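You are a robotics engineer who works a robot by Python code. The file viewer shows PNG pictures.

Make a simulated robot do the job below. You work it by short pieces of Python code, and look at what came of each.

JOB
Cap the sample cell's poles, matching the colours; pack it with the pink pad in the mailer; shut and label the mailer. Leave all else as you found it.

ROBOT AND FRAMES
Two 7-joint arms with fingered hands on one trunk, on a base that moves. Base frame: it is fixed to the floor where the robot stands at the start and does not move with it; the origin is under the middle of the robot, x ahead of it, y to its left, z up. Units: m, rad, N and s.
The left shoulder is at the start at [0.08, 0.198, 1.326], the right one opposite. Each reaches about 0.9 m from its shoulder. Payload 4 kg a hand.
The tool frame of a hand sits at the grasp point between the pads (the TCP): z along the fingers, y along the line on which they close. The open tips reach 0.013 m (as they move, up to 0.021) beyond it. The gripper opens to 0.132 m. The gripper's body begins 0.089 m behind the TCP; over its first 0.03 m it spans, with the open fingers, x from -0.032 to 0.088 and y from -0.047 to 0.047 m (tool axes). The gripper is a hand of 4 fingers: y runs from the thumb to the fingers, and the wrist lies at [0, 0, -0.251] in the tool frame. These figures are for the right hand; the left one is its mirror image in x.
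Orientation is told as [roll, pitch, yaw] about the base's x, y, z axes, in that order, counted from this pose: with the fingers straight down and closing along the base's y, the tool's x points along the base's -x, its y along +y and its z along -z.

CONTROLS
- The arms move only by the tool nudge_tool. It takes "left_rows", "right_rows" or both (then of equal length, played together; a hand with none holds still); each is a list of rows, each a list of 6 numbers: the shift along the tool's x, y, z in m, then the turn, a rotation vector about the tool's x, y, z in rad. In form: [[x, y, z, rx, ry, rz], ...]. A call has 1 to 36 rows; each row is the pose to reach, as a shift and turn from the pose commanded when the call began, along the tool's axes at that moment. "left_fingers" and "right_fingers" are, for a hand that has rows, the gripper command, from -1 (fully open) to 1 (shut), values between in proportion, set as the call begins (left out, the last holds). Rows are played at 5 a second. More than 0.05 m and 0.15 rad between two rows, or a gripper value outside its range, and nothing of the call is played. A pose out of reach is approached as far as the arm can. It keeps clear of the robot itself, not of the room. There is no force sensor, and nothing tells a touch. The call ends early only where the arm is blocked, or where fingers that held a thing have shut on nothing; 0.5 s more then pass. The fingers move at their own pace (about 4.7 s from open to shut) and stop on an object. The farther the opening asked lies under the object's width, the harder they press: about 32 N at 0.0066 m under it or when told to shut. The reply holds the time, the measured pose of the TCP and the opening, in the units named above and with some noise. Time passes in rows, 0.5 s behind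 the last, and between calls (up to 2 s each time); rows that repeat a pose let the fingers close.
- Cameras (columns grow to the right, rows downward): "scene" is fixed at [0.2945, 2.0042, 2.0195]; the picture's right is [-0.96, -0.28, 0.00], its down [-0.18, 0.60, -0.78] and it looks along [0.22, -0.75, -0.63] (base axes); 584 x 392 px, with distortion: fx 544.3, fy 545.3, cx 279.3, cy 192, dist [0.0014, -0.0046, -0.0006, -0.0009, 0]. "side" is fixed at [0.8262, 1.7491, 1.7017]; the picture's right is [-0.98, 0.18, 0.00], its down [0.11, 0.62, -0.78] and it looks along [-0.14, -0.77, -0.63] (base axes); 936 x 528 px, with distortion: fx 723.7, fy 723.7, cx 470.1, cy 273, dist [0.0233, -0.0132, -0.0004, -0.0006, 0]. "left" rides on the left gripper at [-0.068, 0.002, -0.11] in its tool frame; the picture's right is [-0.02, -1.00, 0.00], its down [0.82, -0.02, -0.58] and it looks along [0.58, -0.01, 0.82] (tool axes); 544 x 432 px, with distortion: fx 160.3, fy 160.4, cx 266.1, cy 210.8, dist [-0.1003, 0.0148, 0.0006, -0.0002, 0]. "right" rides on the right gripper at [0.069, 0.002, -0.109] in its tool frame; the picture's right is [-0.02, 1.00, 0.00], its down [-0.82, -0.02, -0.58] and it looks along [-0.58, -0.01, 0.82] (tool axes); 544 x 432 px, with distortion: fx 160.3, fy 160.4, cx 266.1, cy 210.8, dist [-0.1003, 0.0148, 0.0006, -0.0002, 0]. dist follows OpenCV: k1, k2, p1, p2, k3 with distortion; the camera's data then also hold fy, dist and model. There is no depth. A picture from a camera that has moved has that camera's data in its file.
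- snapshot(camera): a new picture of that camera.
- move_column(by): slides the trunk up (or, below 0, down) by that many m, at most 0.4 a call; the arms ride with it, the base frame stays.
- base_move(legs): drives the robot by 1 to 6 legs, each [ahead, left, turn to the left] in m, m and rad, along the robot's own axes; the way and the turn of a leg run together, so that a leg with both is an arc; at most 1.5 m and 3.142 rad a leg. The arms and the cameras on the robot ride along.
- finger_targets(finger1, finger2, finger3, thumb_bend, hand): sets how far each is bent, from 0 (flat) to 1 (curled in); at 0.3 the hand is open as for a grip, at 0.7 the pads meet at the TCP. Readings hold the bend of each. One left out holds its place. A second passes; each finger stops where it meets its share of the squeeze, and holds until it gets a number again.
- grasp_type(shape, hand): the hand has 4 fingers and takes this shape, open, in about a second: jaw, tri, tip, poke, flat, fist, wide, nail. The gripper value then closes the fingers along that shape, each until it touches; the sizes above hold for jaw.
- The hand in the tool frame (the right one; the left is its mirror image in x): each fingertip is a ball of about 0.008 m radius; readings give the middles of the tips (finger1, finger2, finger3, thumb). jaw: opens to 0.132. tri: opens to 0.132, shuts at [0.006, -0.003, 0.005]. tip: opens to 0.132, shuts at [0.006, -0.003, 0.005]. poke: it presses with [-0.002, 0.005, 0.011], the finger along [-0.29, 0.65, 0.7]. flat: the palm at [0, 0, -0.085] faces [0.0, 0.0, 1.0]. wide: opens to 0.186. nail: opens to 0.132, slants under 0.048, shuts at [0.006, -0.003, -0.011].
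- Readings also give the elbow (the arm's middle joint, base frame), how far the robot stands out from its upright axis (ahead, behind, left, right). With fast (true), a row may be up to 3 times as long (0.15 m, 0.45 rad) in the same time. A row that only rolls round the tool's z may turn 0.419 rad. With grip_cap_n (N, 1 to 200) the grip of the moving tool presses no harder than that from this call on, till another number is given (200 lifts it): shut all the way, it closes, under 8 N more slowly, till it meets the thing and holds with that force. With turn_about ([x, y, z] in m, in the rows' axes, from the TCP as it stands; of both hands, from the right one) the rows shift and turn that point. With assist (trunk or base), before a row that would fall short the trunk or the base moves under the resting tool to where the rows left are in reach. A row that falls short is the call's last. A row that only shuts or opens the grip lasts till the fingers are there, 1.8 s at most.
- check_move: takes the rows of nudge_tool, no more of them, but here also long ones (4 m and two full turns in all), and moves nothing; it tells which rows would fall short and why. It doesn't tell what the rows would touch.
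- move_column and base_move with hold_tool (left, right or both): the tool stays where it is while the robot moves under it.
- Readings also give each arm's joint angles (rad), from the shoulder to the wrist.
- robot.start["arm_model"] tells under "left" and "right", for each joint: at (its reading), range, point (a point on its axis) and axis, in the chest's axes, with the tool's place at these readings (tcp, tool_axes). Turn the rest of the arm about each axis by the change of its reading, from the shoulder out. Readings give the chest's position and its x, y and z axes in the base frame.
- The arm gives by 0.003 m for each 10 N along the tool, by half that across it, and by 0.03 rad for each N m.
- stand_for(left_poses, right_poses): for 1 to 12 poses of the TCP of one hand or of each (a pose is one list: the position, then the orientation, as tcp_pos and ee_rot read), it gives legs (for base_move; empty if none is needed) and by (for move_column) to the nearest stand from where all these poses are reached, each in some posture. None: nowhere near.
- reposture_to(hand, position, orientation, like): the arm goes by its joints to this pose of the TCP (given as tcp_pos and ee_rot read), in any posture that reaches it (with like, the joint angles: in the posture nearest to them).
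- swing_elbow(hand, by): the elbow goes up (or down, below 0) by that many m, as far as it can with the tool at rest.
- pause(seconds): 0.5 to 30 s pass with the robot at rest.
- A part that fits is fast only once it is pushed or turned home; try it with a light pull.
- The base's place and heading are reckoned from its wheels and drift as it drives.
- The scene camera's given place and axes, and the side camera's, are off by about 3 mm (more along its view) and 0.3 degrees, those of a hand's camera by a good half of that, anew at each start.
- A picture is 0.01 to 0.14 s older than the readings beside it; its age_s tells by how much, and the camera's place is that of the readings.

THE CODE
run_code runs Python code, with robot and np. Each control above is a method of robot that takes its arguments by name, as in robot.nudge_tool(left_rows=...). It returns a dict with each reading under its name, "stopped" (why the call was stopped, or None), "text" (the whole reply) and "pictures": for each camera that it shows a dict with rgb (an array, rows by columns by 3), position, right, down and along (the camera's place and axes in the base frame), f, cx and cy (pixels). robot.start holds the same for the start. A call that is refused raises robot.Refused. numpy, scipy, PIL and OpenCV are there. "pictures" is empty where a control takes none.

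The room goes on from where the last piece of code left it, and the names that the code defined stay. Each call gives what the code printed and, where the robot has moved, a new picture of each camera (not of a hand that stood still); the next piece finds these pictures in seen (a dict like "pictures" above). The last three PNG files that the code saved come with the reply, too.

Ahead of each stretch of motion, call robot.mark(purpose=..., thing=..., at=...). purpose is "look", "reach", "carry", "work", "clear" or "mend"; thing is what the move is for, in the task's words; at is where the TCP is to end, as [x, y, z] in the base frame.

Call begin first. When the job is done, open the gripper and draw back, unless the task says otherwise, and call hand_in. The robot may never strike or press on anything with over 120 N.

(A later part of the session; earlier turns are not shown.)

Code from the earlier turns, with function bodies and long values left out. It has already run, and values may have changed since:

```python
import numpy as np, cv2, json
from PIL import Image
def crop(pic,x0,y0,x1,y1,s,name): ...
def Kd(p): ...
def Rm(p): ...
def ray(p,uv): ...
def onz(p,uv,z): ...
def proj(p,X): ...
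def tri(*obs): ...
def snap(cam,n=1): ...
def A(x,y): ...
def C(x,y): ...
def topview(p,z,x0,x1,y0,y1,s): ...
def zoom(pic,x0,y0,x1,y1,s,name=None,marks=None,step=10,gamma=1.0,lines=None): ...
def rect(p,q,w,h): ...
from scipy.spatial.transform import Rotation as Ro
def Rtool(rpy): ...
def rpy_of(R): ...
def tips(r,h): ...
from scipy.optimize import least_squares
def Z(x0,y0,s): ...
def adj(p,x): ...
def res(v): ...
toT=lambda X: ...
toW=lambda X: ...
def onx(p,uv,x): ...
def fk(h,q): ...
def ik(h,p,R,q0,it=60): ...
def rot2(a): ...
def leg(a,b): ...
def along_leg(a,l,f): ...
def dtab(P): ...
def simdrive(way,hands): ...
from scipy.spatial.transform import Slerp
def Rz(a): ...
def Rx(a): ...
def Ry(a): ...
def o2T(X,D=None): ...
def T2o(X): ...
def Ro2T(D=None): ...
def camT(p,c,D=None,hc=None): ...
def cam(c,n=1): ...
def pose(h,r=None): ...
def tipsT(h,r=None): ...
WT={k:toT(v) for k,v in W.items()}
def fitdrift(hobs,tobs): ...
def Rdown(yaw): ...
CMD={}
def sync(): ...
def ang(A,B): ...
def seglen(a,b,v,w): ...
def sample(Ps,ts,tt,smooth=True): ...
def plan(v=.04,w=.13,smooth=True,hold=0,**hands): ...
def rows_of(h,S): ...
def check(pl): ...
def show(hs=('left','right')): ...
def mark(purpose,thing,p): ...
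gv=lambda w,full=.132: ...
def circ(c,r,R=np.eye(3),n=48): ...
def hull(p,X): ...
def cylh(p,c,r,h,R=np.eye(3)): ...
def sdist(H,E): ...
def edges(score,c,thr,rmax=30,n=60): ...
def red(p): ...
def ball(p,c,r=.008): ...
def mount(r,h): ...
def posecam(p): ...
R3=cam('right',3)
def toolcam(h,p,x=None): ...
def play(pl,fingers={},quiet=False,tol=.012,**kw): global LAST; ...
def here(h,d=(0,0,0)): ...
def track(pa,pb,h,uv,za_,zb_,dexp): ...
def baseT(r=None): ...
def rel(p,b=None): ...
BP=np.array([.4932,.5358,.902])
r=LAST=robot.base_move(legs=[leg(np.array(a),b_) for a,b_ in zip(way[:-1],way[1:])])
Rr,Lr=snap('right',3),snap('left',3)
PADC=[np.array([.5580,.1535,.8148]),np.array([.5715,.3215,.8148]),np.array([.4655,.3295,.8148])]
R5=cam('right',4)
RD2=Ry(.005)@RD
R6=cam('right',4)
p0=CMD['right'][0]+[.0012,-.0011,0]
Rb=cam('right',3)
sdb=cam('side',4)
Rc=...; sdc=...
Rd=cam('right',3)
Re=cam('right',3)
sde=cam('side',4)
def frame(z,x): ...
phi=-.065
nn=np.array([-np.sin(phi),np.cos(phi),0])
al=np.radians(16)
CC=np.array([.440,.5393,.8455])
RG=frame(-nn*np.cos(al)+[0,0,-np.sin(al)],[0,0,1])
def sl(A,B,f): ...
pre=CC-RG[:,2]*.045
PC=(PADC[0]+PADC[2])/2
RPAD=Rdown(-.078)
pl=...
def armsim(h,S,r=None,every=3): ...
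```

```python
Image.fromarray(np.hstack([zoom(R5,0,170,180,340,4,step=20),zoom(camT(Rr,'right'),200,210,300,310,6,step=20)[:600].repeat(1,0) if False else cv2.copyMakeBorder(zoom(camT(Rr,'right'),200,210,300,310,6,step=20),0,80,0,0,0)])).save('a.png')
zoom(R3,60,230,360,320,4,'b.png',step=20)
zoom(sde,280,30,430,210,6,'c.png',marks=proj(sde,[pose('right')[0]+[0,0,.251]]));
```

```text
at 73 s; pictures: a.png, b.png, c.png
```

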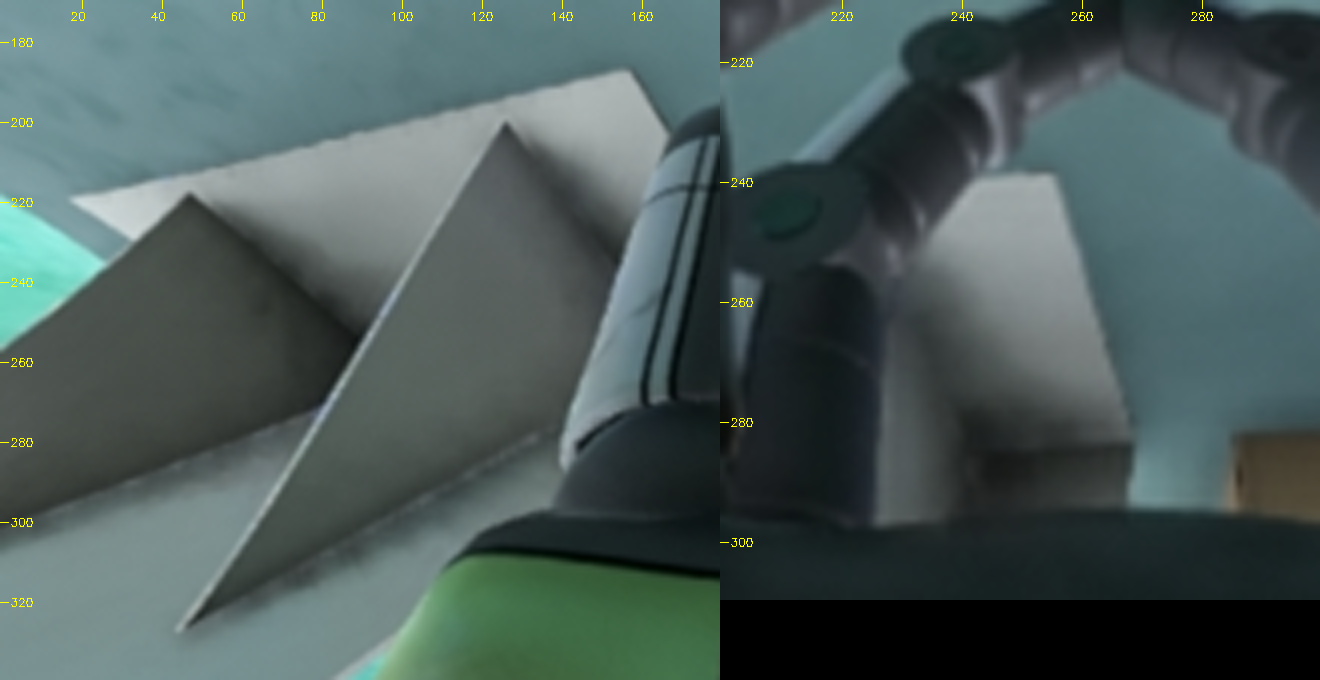

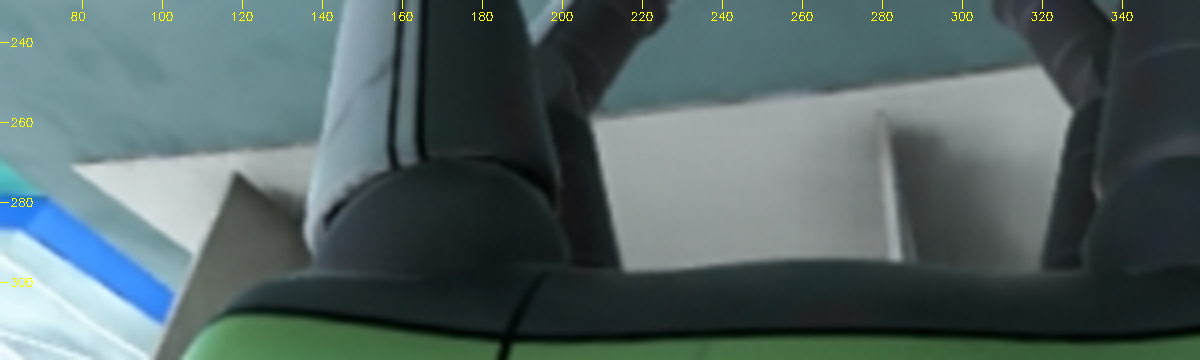

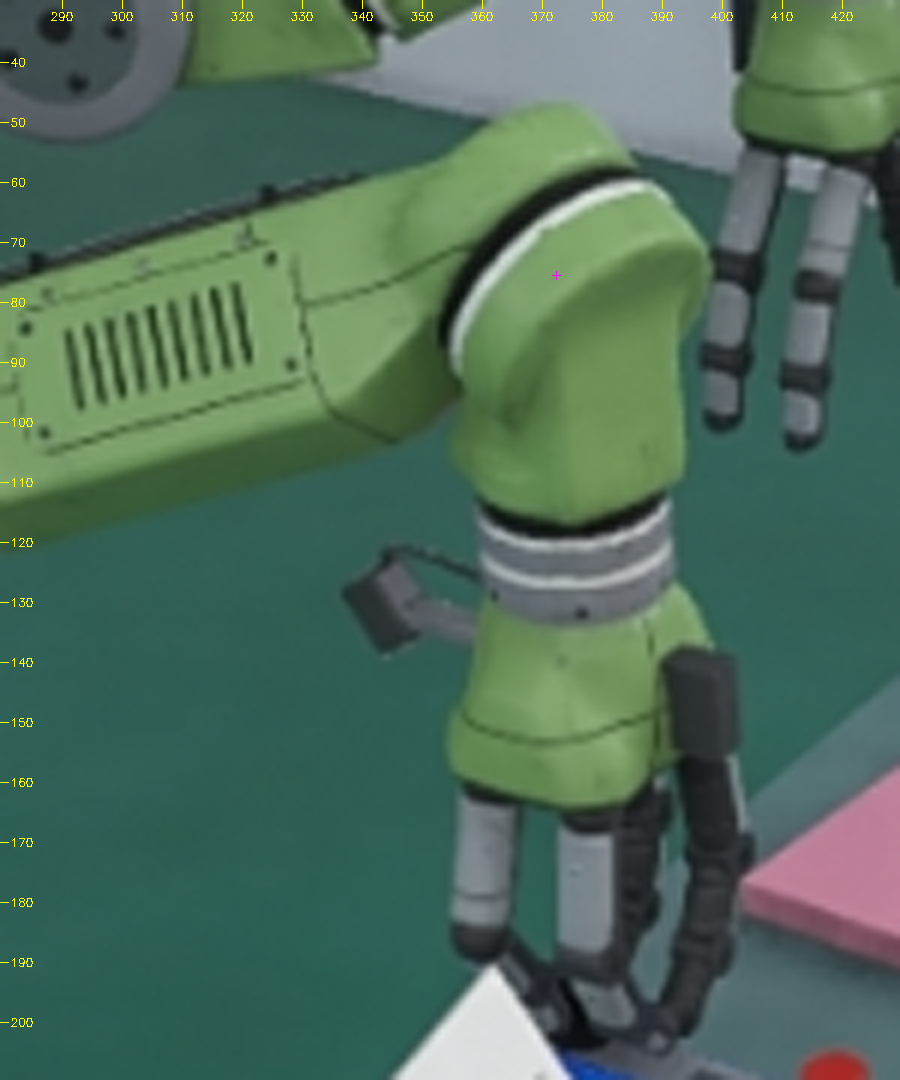

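```python
sf=onz(R5,(126,200),.803);print(sf,onz(R3,(280,257),.803))
cn=np.cross(WT['card_TR']-WT['card_BR'],WT['card_TL']-WT['card_TR']);cn/=np.linalg.norm(cn)
o,v=ray(R5,(44,328));stp=o+v*((WT['card_TR']-o)@cn)/(v@cn);print(stp,tri((R5,(44,328)),(Re,(12,371))))
CARD=np.array([WT['card_BR']+a*(WT['card_TR']-WT['card_BR'])+b_*(WT['card_TL']-WT['card_TR']) for a in np.linspace(0,1,30) for b_ in np.linspace(0,1,40)]+[sf+a*(stp-sf) for a in np.linspace(0,1,20)])
z7=Z(380,65,7)
pc=[onz(R5,z7(*u),.8145) for u in[(344,73),(96,650),(660,727)]];print(pc,np.linalg.norm(pc[0]-pc[1]),np.linalg.norm(pc[2]-pc[1]),(pc[0]+pc[2])/2,np.arctan2(*(pc[1]-pc[2])[:2]))
def rows_of(h,S):
    p0,R0_=CMD[h];out=[];prev=np.zeros(3)
    for p,R in S:
        w=Ro.from_matrix(R0_.T@R).as_rotvec();n=np.linalg.norm(w)
        if n>1:
            w2=w*(1-2*np.pi/n)
            if np.linalg.norm(w2-prev)<np.linalg.norm(w-prev): w=w2
        prev=w;out.append([float(x) for x in np.r_[R0_.T@(p-p0),w]])
    return out
m1=frame([-.05,-.12,-1],[1,-.25,0]);m2=frame([-.17,-.68,-.7],[.45,-.7,.6])
Rway=[([.478,.56,.945],m1),([.465,.605,.915],m2),(CC-RG[:,2]*.025,RG)]
pl=plan(right=Rway,left=[([.615,.14,.94],Rdown(np.pi-.45)),([.56,.21,.905],Rdown(1.35)),(PC+[0,0,.03],RPAD)],w=.145)
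check(pl)
for p,R in pl['right'][::2]+[pl['right'][-1]]:
    print(p,[round(np.linalg.norm(CARD-(p-R[:,2]*s_),axis=1).min()-rr,3) for s_,rr in[(.251,.056),(.19,.04),(.11,.05)]],np.round([p+R@[x,y,-.013] for x,y in[(.018,.1),(-.018,.1),(.018,-.1)]],2).tolist())
```

```text
[0.3872 0.8163 0.803 ] [0.3905 0.8212 0.803 ]
[0.3192 0.8204 1.0034] (array([0.3274, 0.8096, 1.0055]), [0.00019135176166260726, 0.00019135176166265136])
[array([0.5705, 0.3225, 0.8145]), array([0.4614, 0.3316, 0.8145]), array([0.4467, 0.1625, 0.8145])] 0.1094836839324143 0.16977201696713723 [0.5086 0.2425 0.8145] 0.08677572574540054
check 23 every row is in reach
left fingertips at the last pose, as now bent (base frame): [[0.681, 0.329, 0.841], [0.656, 0.355, 0.841], [0.549, 0.254, 0.841], [0.574, 0.228, 0.841]]
right fingertips at the last pose, as now bent (base frame): [[0.757, 0.584, 0.868], [0.773, 0.583, 0.834], [0.781, 0.573, 0.834], [0.781, 0.559, 0.869]]
[0.4763 0.5456 0.9277] [np.float64(0.18), np.float64(0.175), np.float64(0.163)] [[0.49, 0.45, 0.94], [0.45, 0.45, 0.94], [0.5, 0.64, 0.94]]
[0.478  0.5584 0.9446] [np.float64(0.171), np.float64(0.163), np.float64(0.147)] [[0.47, 0.46, 0.97], [0.44, 0.47, 0.97], [0.52, 0.65, 0.95]]
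[0.4773 0.5703 0.9435] [np.float64(0.139), np.float64(0.133), np.float64(0.125)] [[0.46, 0.48, 0.98], [0.42, 0.49, 0.98], [0.53, 0.66, 0.93]]
[0.4751 0.5829 0.9386] [np.float64(0.107), np.float64(0.103), np.float64(0.104)] [[0.43, 0.5, 0.99], [0.41, 0.52, 0.98], [0.55, 0.65, 0.92]]
[0.472  0.5942 0.9313] [np.float64(0.086), np.float64(0.083), np.float64(0.091)] [[0.42, 0.53, 0.99], [0.39, 0.55, 0.98], [0.56, 0.65, 0.91]]
[0.4683 0.6022 0.9229] [np.float64(0.082), np.float64(0.079), np.float64(0.088)] [[0.4, 0.56, 0.98], [0.38, 0.58, 0.97], [0.56, 0.64, 0.9]]
[0.4647 0.605  0.9143] [np.float64(0.088), np.float64(0.087), np.float64(0.093)] [[0.39, 0.58, 0.98], [0.37, 0.61, 0.95], [0.56, 0.62, 0.89]]
[0.461  0.6033 0.9049] [np.float64(0.075), np.float64(0.083), np.float64(0.092)] [[0.38, 0.59, 0.96], [0.36, 0.61, 0.94], [0.56, 0.62, 0.89]]
[0.4568 0.5984 0.8938] [np.float64(0.069), np.float64(0.086), np.float64(0.094)] [[0.37, 0.59, 0.94], [0.36, 0.61, 0.91], [0.56, 0.61, 0.89]]
[0.4521 0.5903 0.8812] [np.float64(0.074), np.float64(0.093), np.float64(0.099)] [[0.36, 0.59, 0.92], [0.35, 0.61, 0.89], [0.55, 0.59, 0.88]]
[0.447  0.5787 0.8674] [np.float64(0.067), np.float64(0.089), np.float64(0.107)] [[0.35, 0.59, 0.9], [0.35, 0.6, 0.87], [0.55, 0.58, 0.88]]
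[0.4416 0.5633 0.8524] [np.float64(0.049), np.float64(0.08), np.float64(0.117)] [[0.34, 0.58, 0.87], [0.34, 0.59, 0.84], [0.54, 0.56, 0.87]]
[0.4416 0.5633 0.8524] [np.float64(0.049), np.float64(0.08), np.float64(0.117)] [[0.34, 0.58, 0.87], [0.34, 0.59, 0.84], [0.54, 0.56, 0.87]]
at 73 s; pictures: scene, side
```

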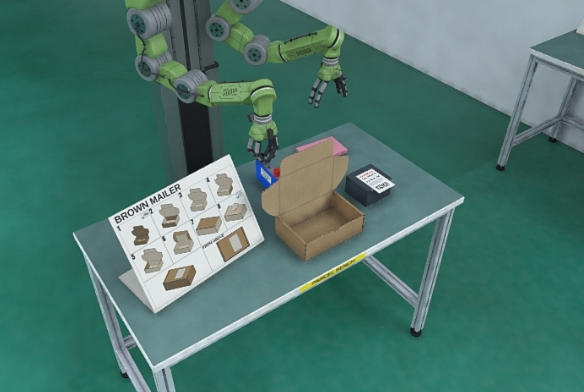

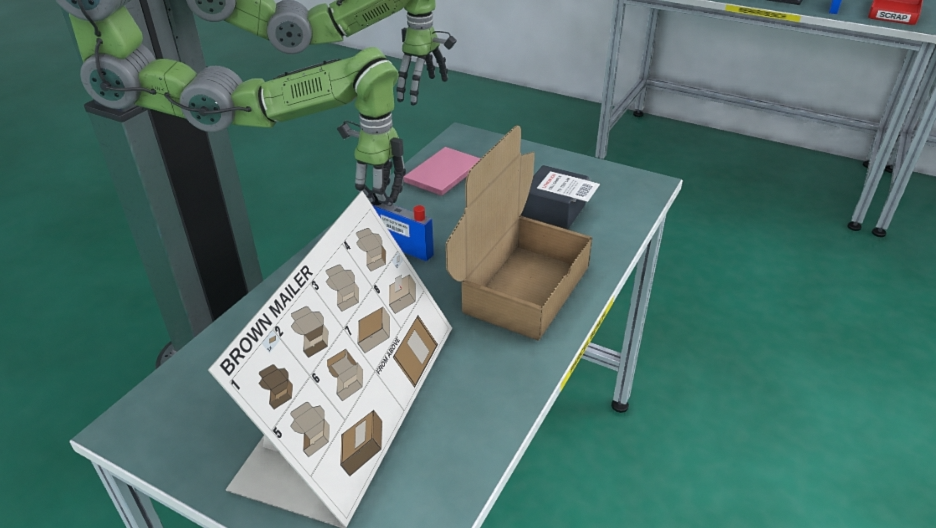

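```python
mark('reach','sample cell and pink pad',CC)
LAST=robot.grasp_type(shape='wide',hand='right');print(LAST['right_fingertips'],LAST['right_bend'],LAST['right_gripper_width'])
LAST=robot.grasp_type(shape='wide',hand='left');print(LAST['left_fingertips'],LAST['right_fingertips'])
PC=np.array([.510,.2425,.8145]);RPAD=Rdown(-.083)
pl=plan(right=Rway,left=[([.615,.14,.94],Rdown(np.pi-.45)),([.56,.21,.905],Rdown(1.35)),(PC+[0,0,.02],RPAD)],w=.145)
if LAST['right_gripper_width']>.05: play(pl,grip_cap_n=200)
print(LAST['left_fingertips'],LAST['right_fingertips'])
```

```text
[[0.0182, 0.1016, -0.0113], [-0.0182, 0.0967, -0.0085], [-0.0181, -0.098, -0.0089], [0.0184, -0.0937, -0.008]] [0.03, 0.07, 0.07, 0.34] 0.1474
[[-0.018, 0.102, -0.0116], [0.0176, 0.1024, -0.0126], [0.0175, -0.1023, -0.0122], [-0.0173, -0.1004, -0.0141]] [[0.0179, 0.1012, -0.0111], [-0.0172, 0.1018, -0.012], [-0.0181, -0.1033, -0.0127], [0.0187, -0.1011, -0.0142]]
right t 81.2 p [0.4402 0.5645 0.8536] err mm [-1.4  1.3  1.2] rot err [-0.001  0.    -0.004] w 0.1851 q [0.213, 0.169, 0.749, 0.246, 1.887, -1.922, 0.192] elbow [0.717  0.7505 1.0763]
left t 81.2 p [0.5108 0.242  0.8356] err mm [ 0.8 -0.5  1.1] rot err [ 0.002 -0.001  0.002] w 0.1843 q [0.185, -0.154, 0.745, 1.285, 0.909, -2.395, -0.944] elbow [0.809  0.3032 1.0327]
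[[-0.018, 0.102, -0.0116], [0.0176, 0.1024, -0.0126], [0.0175, -0.1023, -0.0122], [-0.0187, -0.1004, -0.0137]] [[0.0179, 0.1012, -0.0111], [-0.0172, 0.1018, -0.012], [-0.0181, -0.1033, -0.0127], [0.0187, -0.1011, -0.0142]]
at 81 s; pictures: scene, right, left, side
```

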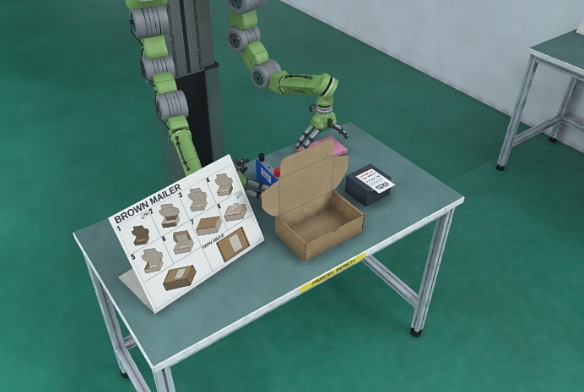

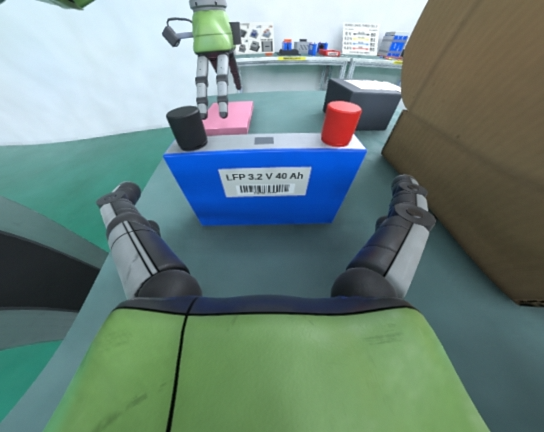

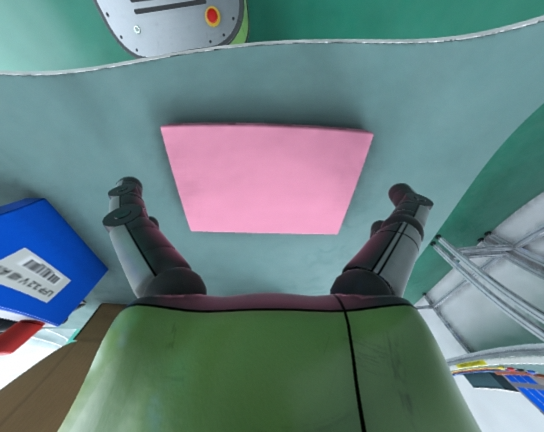

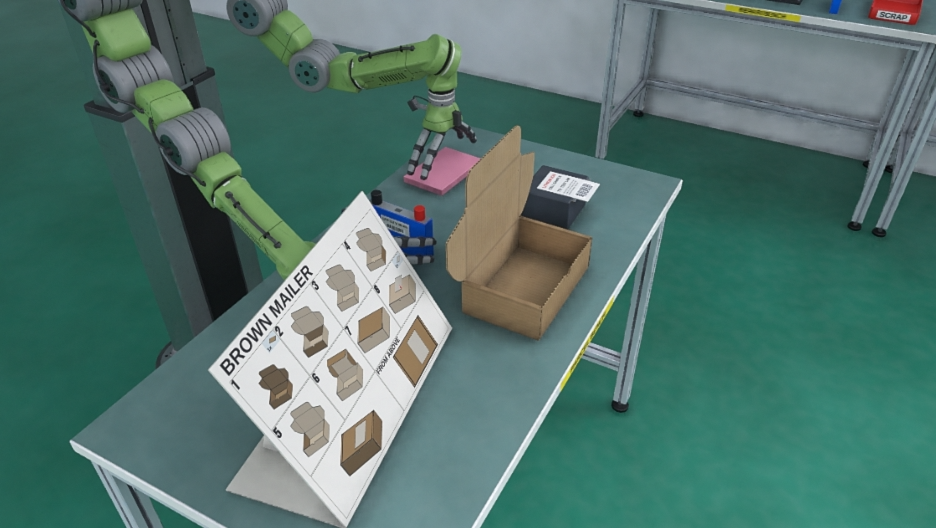

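```python
Ri=cam('right',4);Li=cam('left',3)
zoom(Ri,150,90,380,235,5.5,'a.png',step=20,gamma=.7)
zoom(Li,95,110,445,250,3.6,'b.png',step=20,lines=[ball(Li,t) for t in tipsT('left')])
zoom(cam('side',4),360,95,490,275,6,'c.png');
```

```text
at 81 s; pictures: a.png, b.png, c.png
```

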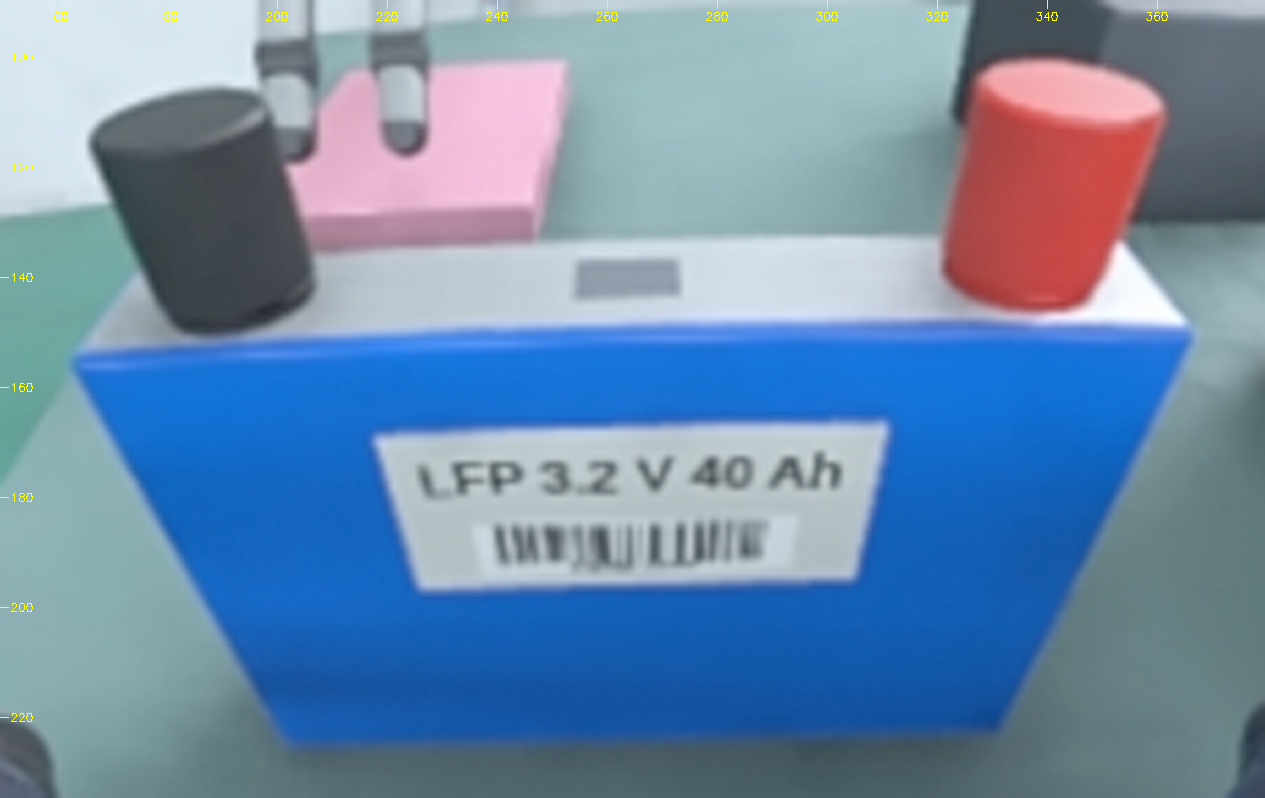

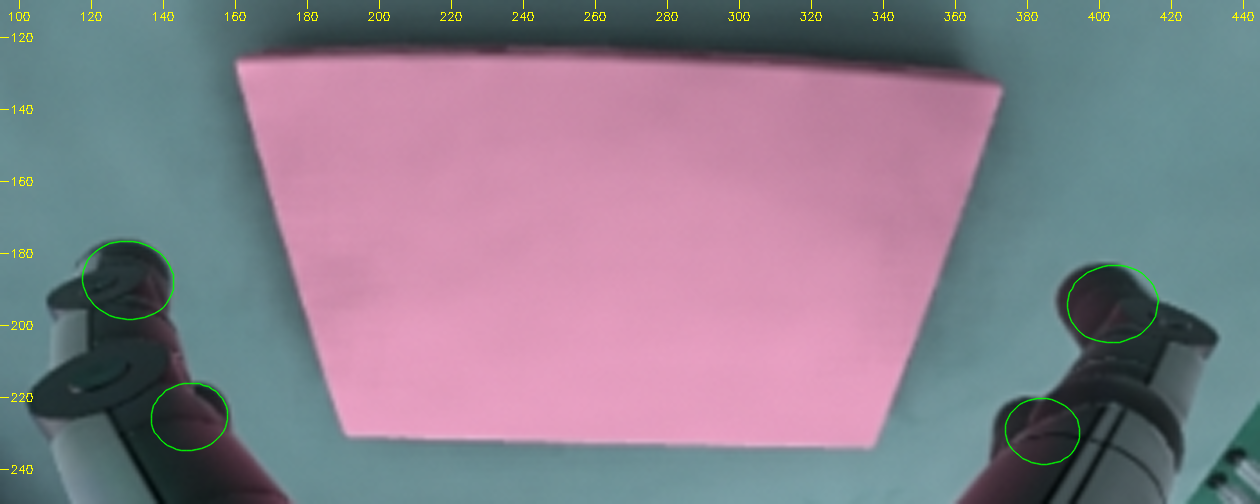

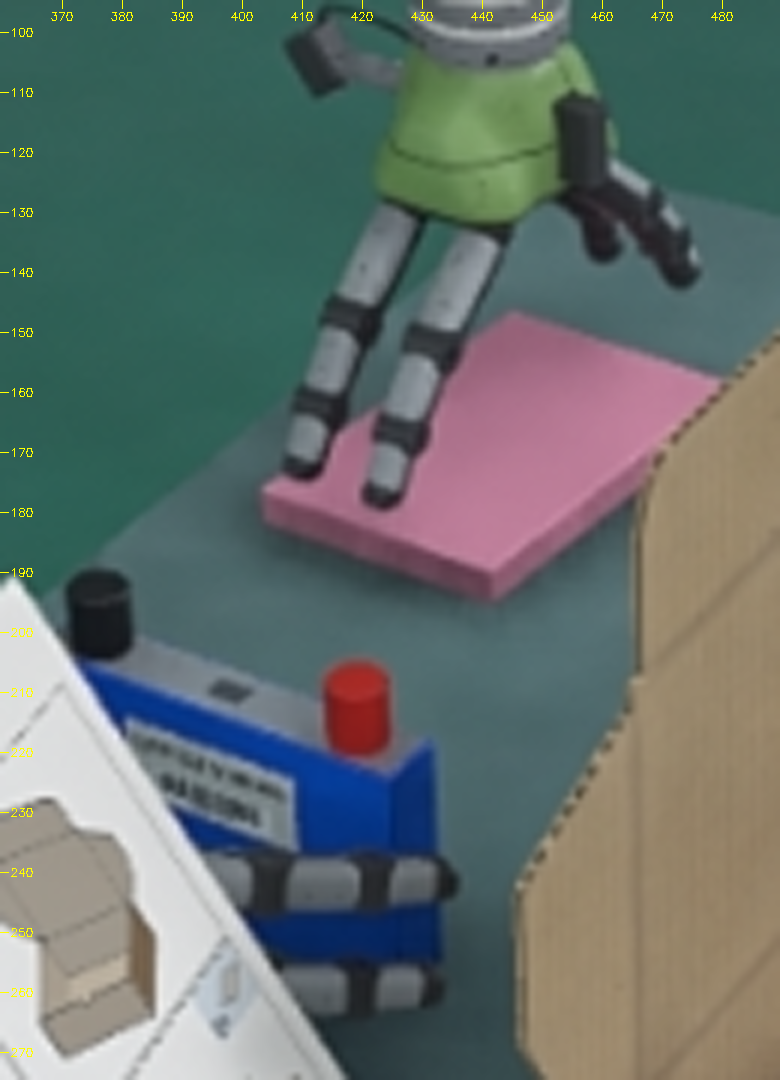

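```python
zi,zj=Z(150,90,5.5),Z(95,110,3.6)
cu=np.array([zi(71,362),zi(1193,330),zi(1001,733),zi(285,748)])
def cellface(v,L=.148):
    a=np.array([np.cos(v[3]),np.sin(v[3]),0]);n=np.array([-a[1],a[0],0]);c=v[:3]+n*.0135
    return np.array([c+a*L/2+[0,0,.0458],c-a*L/2+[0,0,.0458],c-a*L/2-[0,0,.0458],c+a*L/2-[0,0,.0458]])
s=least_squares(lambda v:(proj(Ri,cellface(v))-cu).ravel(),np.r_[CC,phi]);print('cell',s.x,s.fun,posecam(Ri)[0])
pc=np.array([onz(Li,zj(*u),.8145) for u in[(236,60),(1004,87),(874,449),(344,435)]]);print(pc,pc.mean(0),posecam(Li)[0],np.arctan2(*(pc[0]-pc[1]+pc[3]-pc[2])[:2]))
```

```text
cell [ 0.4378  0.5365  0.843  -0.0599] [-0.3803 -0.107   0.1651  0.1606 -0.4568 -0.1559  0.7563  0.025 ] [0.4394 0.5645 0.852 ]
[[0.572  0.3225 0.8145]
 [0.5572 0.1553 0.8145]
 [0.4494 0.1645 0.8145]
 [0.4646 0.3324 0.8145]] [0.5108 0.2437 0.8145] [0.5115 0.2425 0.8349] 0.08928812855452459
at 81 s; pictures: none, as the robot has not moved
```

```python
RG2=Rz(.006)@RG;RP2=Rz(-.006)@RPAD
play(plan(right=[(CMD['right'][0]+[-.0016,-.026,-.008],RG2)],left=[(CMD['left'][0]+[-.0007,.0005,-.032],RP2)],v=.007))
play(plan(right=[here('right')],left=[here('left')]),fingers={'left':1,'right':1},grip_cap_n=10)
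print(LAST['left_fingertips'],LAST['left_bend'],LAST['right_fingertips'],LAST['right_bend'])
Rj=cam('right',3);Lj=cam('left',3)
zoom(Rj,100,70,440,300,3.6,'a.png',step=20,gamma=.7);zoom(Lj,95,110,445,300,3.6,'b.png',step=20);
```

```text
right t 82.7 p [0.4398 0.5375 0.8454] err mm [-0.1  0.2  1. ] rot err [-0.004 -0.001 -0.   ] w 0.1851 q [0.155, 0.195, 0.698, 0.248, 1.874, -1.857, 0.155] elbow [0.7152 0.7413 1.0763]
left t 82.7 p [0.5104 0.2427 0.8022] err mm [ 1.1 -0.3 -0.3] rot err [ 0.003 -0.003 -0.002] w 0.1843 q [0.185, -0.124, 0.651, 1.274, 0.82, -2.265, -1.04] elbow [0.8089 0.3023 1.0211]
right t 85.0 p [0.439  0.5388 0.8447] err mm [-1.   1.5  0.3] rot err [-0.005 -0.002  0.004] w 0.153 q [0.155, 0.201, 0.695, 0.246, 1.874, -1.857, 0.155] elbow [0.7126 0.7431 1.0758]
left t 85.0 p [0.5095 0.2432 0.8051] err mm [0.2 0.2 2.6] rot err [ 0.003 -0.002 -0.002] w 0.1697 q [0.185, -0.124, 0.653, 1.274, 0.822, -2.267, -1.038] elbow [0.8089 0.3023 1.0211]
[[-0.0176, 0.0929, -0.006], [0.0186, 0.0916, -0.006], [0.0182, -0.0924, -0.0069], [-0.0182, -0.091, -0.0063]] [0.13, 0.13, 0.13, 0.03] [[0.0174, 0.082, 0.0001], [-0.0177, 0.0798, 0.0016], [-0.0183, -0.0819, 0.0005], [0.0188, -0.0836, 0.0005]] [0.23, 0.25, 0.23, 0.16]
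at 85 s; pictures: scene, right, left, side, a.png, b.png
```

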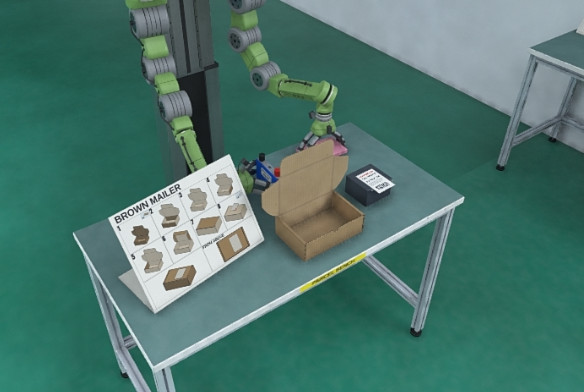

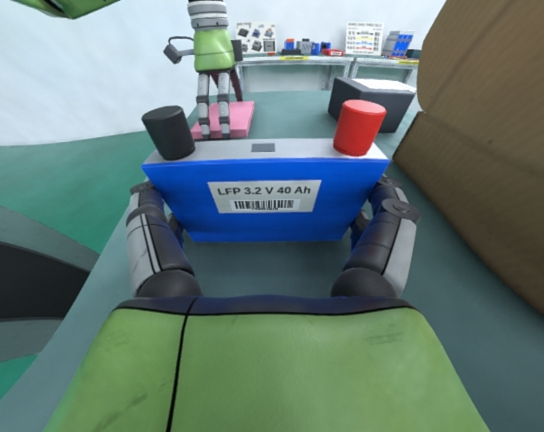

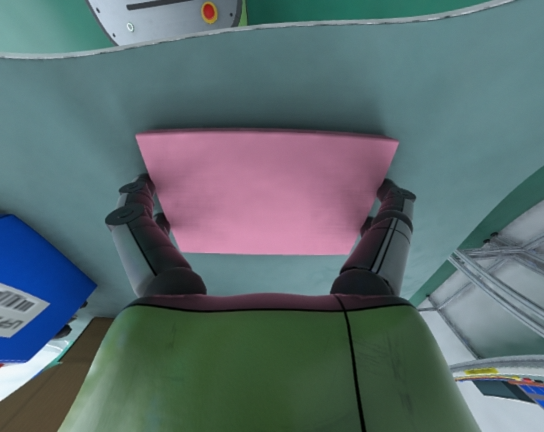

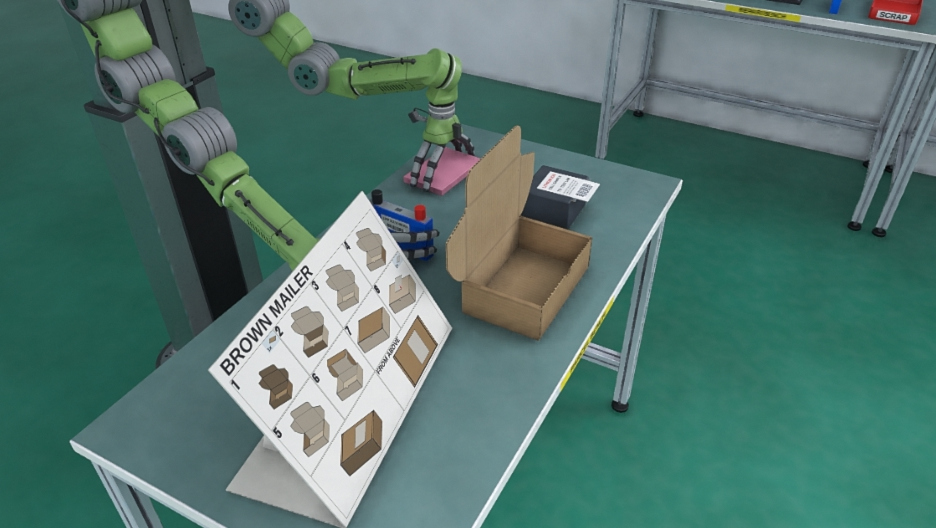

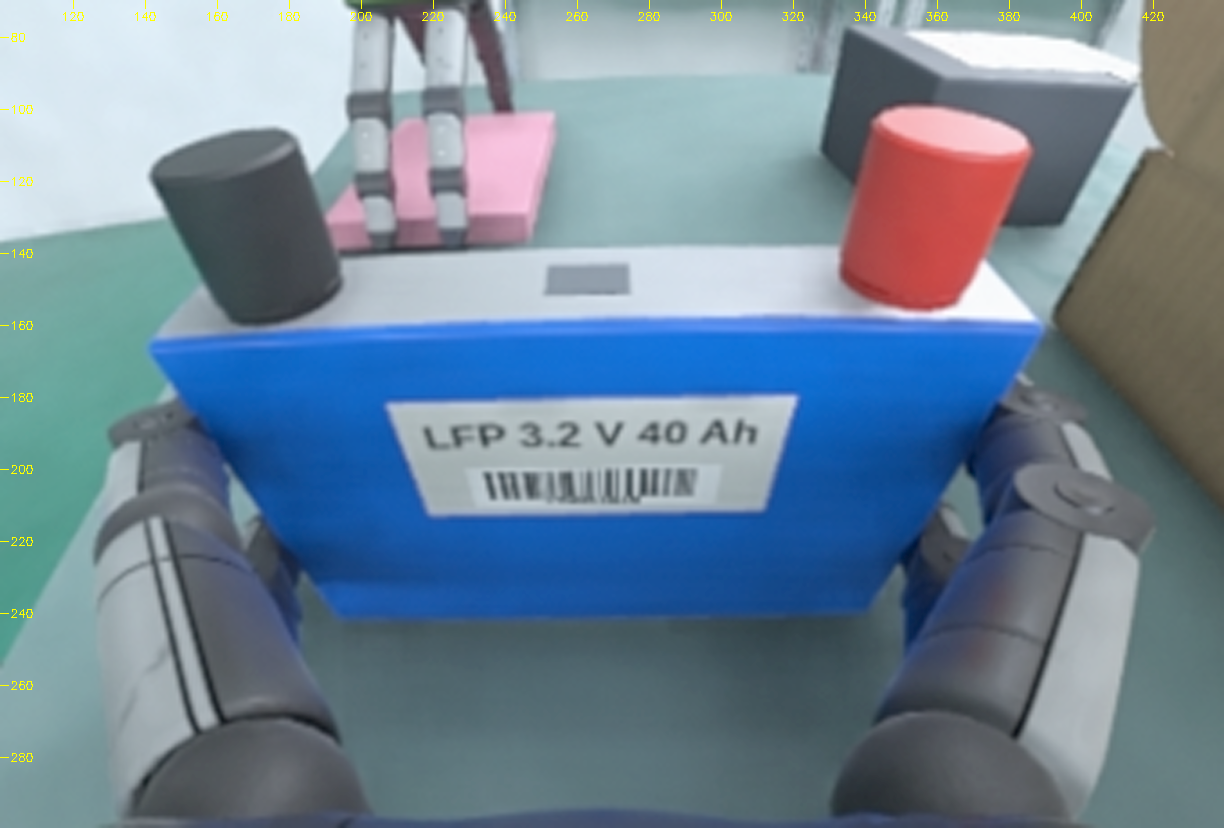

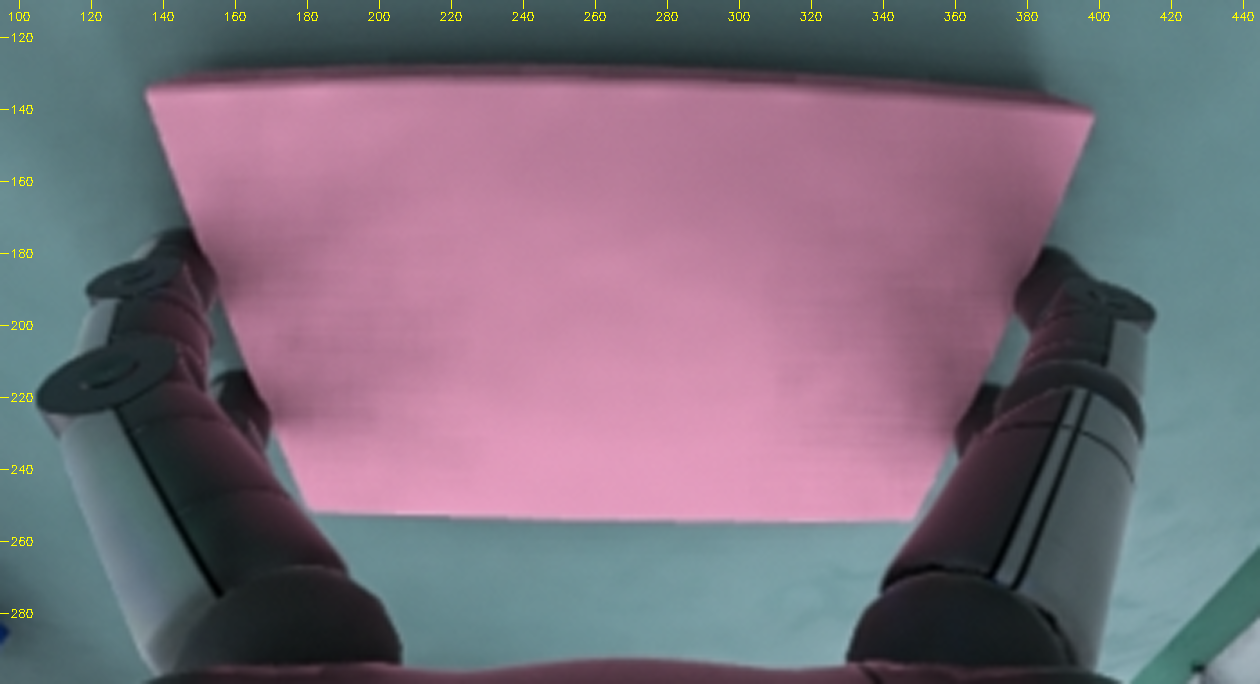

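```python
play(plan(right=[here('right')]),fingers={'right':1},grip_cap_n=200)
print(LAST['right_fingertips'],LAST['right_bend'])
mark('carry','sample cell and pink pad',[.16,.536,.83])
play(plan(right=[here('right',[0,0,.015])],left=[here('left',[0,0,.02])],v=.005))
print(LAST['left_fingertips'],LAST['left_bend'],LAST['right_fingertips'],LAST['right_bend'])
Rk=cam('right',3);Lk=cam('left',3)
zoom(Rk,100,70,440,300,3.6,'a.png',step=20,gamma=.7);zoom(Lk,95,110,445,300,3.6,'b.png',step=20);
```

```text
right t 85.7 p [0.4391 0.5386 0.8449] err mm [-0.9  1.3  0.5] rot err [-0.005 -0.002  0.006] w 0.1441 q [0.155, 0.201, 0.695, 0.246, 1.876, -1.859, 0.155] elbow [0.7124 0.7436 1.075 ]
[[0.0181, 0.0792, 0.0], [-0.018, 0.0786, 0.0017], [-0.0175, -0.08, 0.0008], [0.0193, -0.0799, 0.0002]] [0.27, 0.26, 0.25, 0.14]
right t 87.0 p [0.4396 0.5377 0.8588] err mm [-0.4  0.4 -0.6] rot err [-0.003 -0.003  0.004] w 0.1411 q [0.154, 0.131, 0.789, 0.272, 1.88, -1.873, 0.209] elbow [0.7238 0.7421 1.0756]
left t 87.0 p [0.5105 0.2431 0.8234] err mm [1.2 0.1 0.9] rot err [ 0.003 -0.003 -0.002] w 0.1697 q [0.185, -0.147, 0.716, 1.279, 0.874, -2.346, -0.988] elbow [0.8093 0.3017 1.0276]
[[-0.0176, 0.0929, -0.006], [0.0186, 0.0916, -0.006], [0.0182, -0.0924, -0.0069], [-0.0182, -0.091, -0.0063]] [0.13, 0.13, 0.13, 0.03] [[0.0181, 0.0792, 0.0], [-0.0188, 0.0789, 0.0005], [-0.0175, -0.08, 0.0008], [0.0193, -0.0799, 0.0002]] [0.26, 0.26, 0.25, 0.31]
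at 87 s; pictures: scene, right, left, side, a.png, b.png
```

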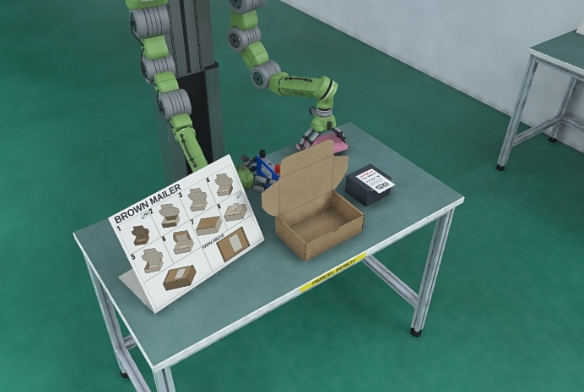

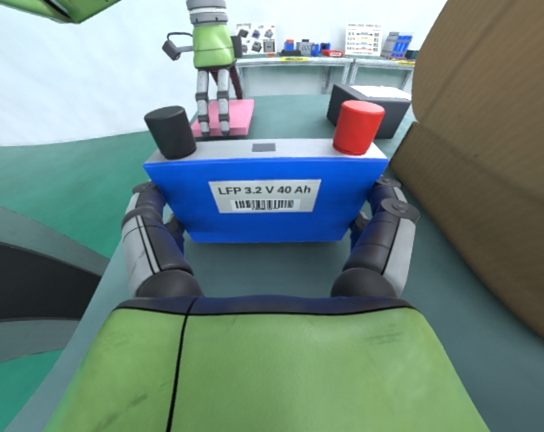

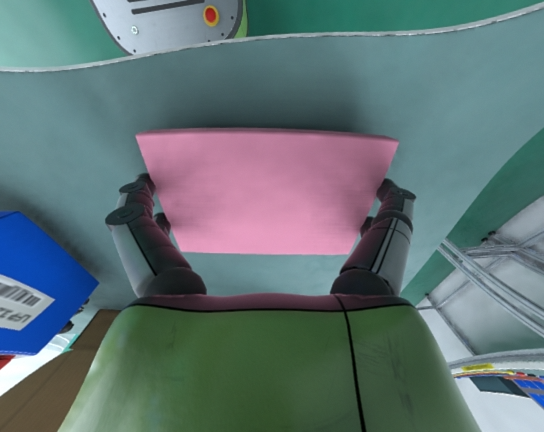

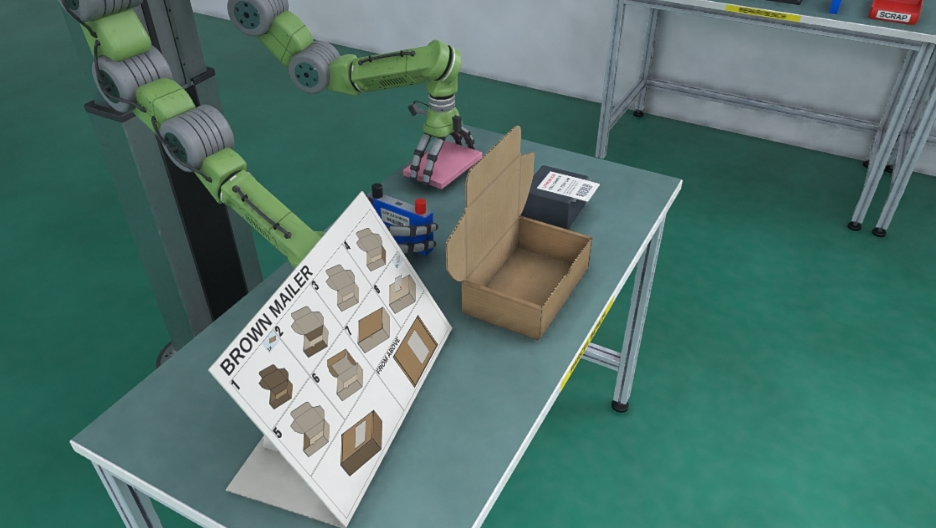

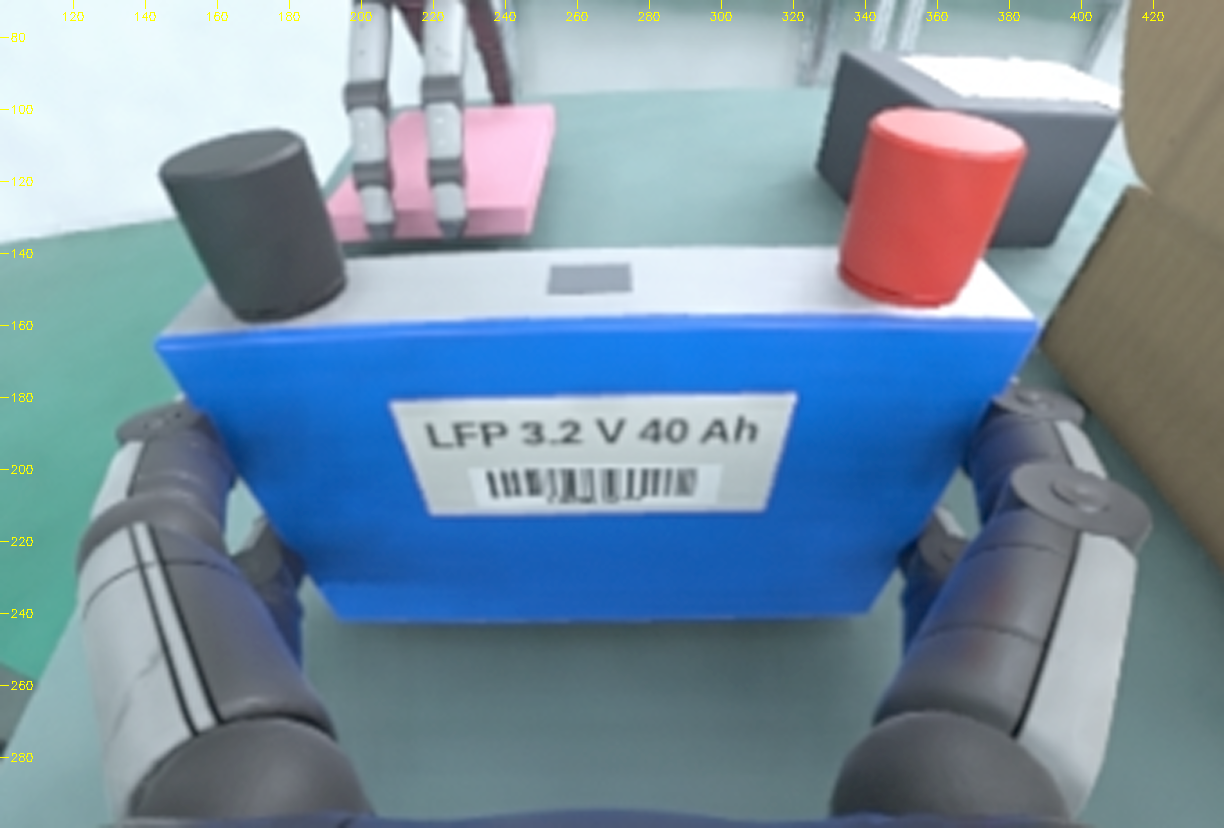

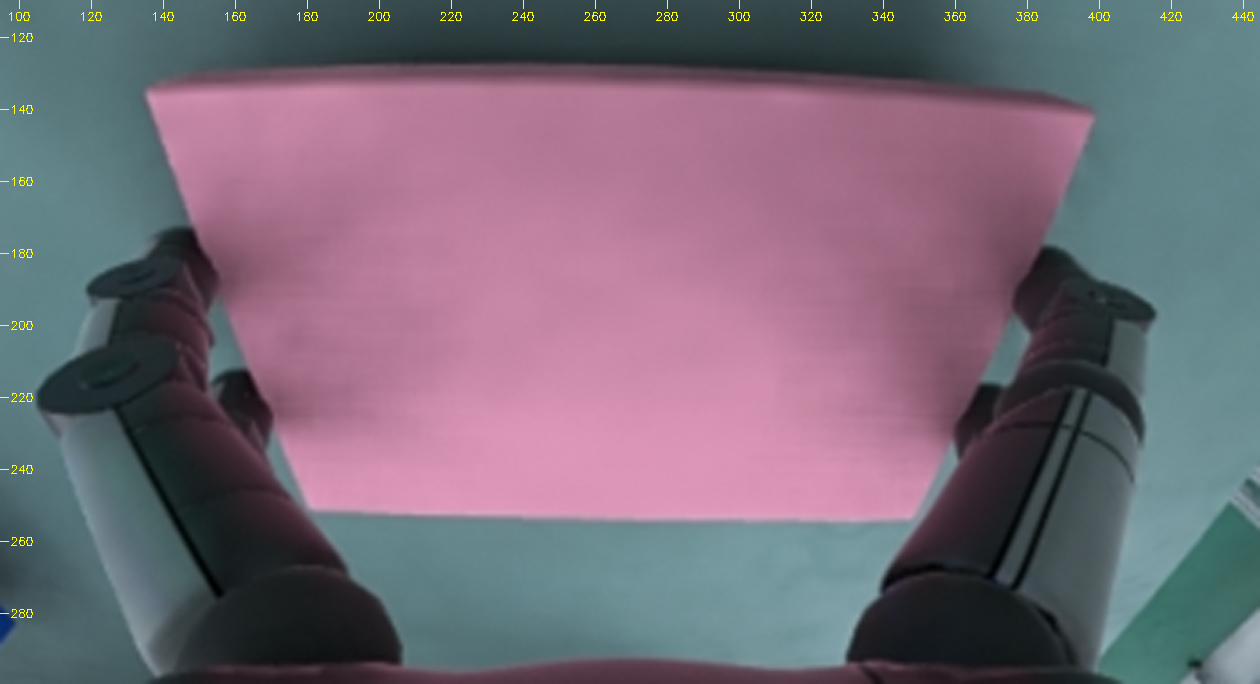

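```python
b=baseT()
pl=plan(right=[([.48,.56,.91],RG2),(rel([.40,-.15,.965]),RG2)],left=[here('left',[.01,.015,.05]),(rel([.39,.12,.925]),Rdown(b[2]+np.pi))],v=[.022,.03])
c=check(pl)
if 'every row' in c['text']:
    play(pl)
    Rl=cam('right',3);Ll=cam('left',3)
    Image.fromarray(np.vstack([np.hstack([zoom(p,120,85,420,260,2,step=20) for p in(Rk,Rl)]),np.hstack([zoom(p,120,110,420,270,2,step=20) for p in(Lk,Ll)])])).save('a.png')
    print(LAST['left_fingertips'],LAST['right_fingertips'])
```

```text
check 9 every row is in reach
left fingertips at the last pose, as now bent (base frame): [[0.854, 0.406, 0.932], [0.827, 0.43, 0.932], [0.705, 0.292, 0.933], [0.733, 0.269, 0.932]]
right fingertips at the last pose, as now bent (base frame): [[0.891, 0.611, 0.983], [0.897, 0.618, 0.948], [1.008, 0.504, 0.948], [1.002, 0.498, 0.983]]
right t 89.9 p [0.5814 0.6641 0.9671] err mm [-0.5 -0.4  2.1] rot err [-0.004 -0.002  0.001] w 0.1411 q [0.572, -0.618, 1.543, 0.515, 2.335, -2.688, 0.853] elbow [0.8494 0.7481 1.1118]
left t 89.9 p [0.5975 0.3956 0.9252] err mm [2.3 1.  0.2] rot err [ 0.001  0.001 -0.   ] w 0.1697 q [-0.251, -0.702, 1.36, 1.354, 1.141, -2.69, -0.182] elbow [0.8806 0.3271 1.0815]
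[[-0.0176, 0.0929, -0.006], [0.0186, 0.0916, -0.006], [0.0182, -0.0924, -0.0069], [-0.0182, -0.091, -0.0063]] [[0.0184, 0.0778, 0.0006], [-0.018, 0.0776, 0.0009], [-0.0175, -0.08, 0.0008], [0.0183, -0.081, -0.0001]]
at 90 s; pictures: scene, right, left, side, a.png
```

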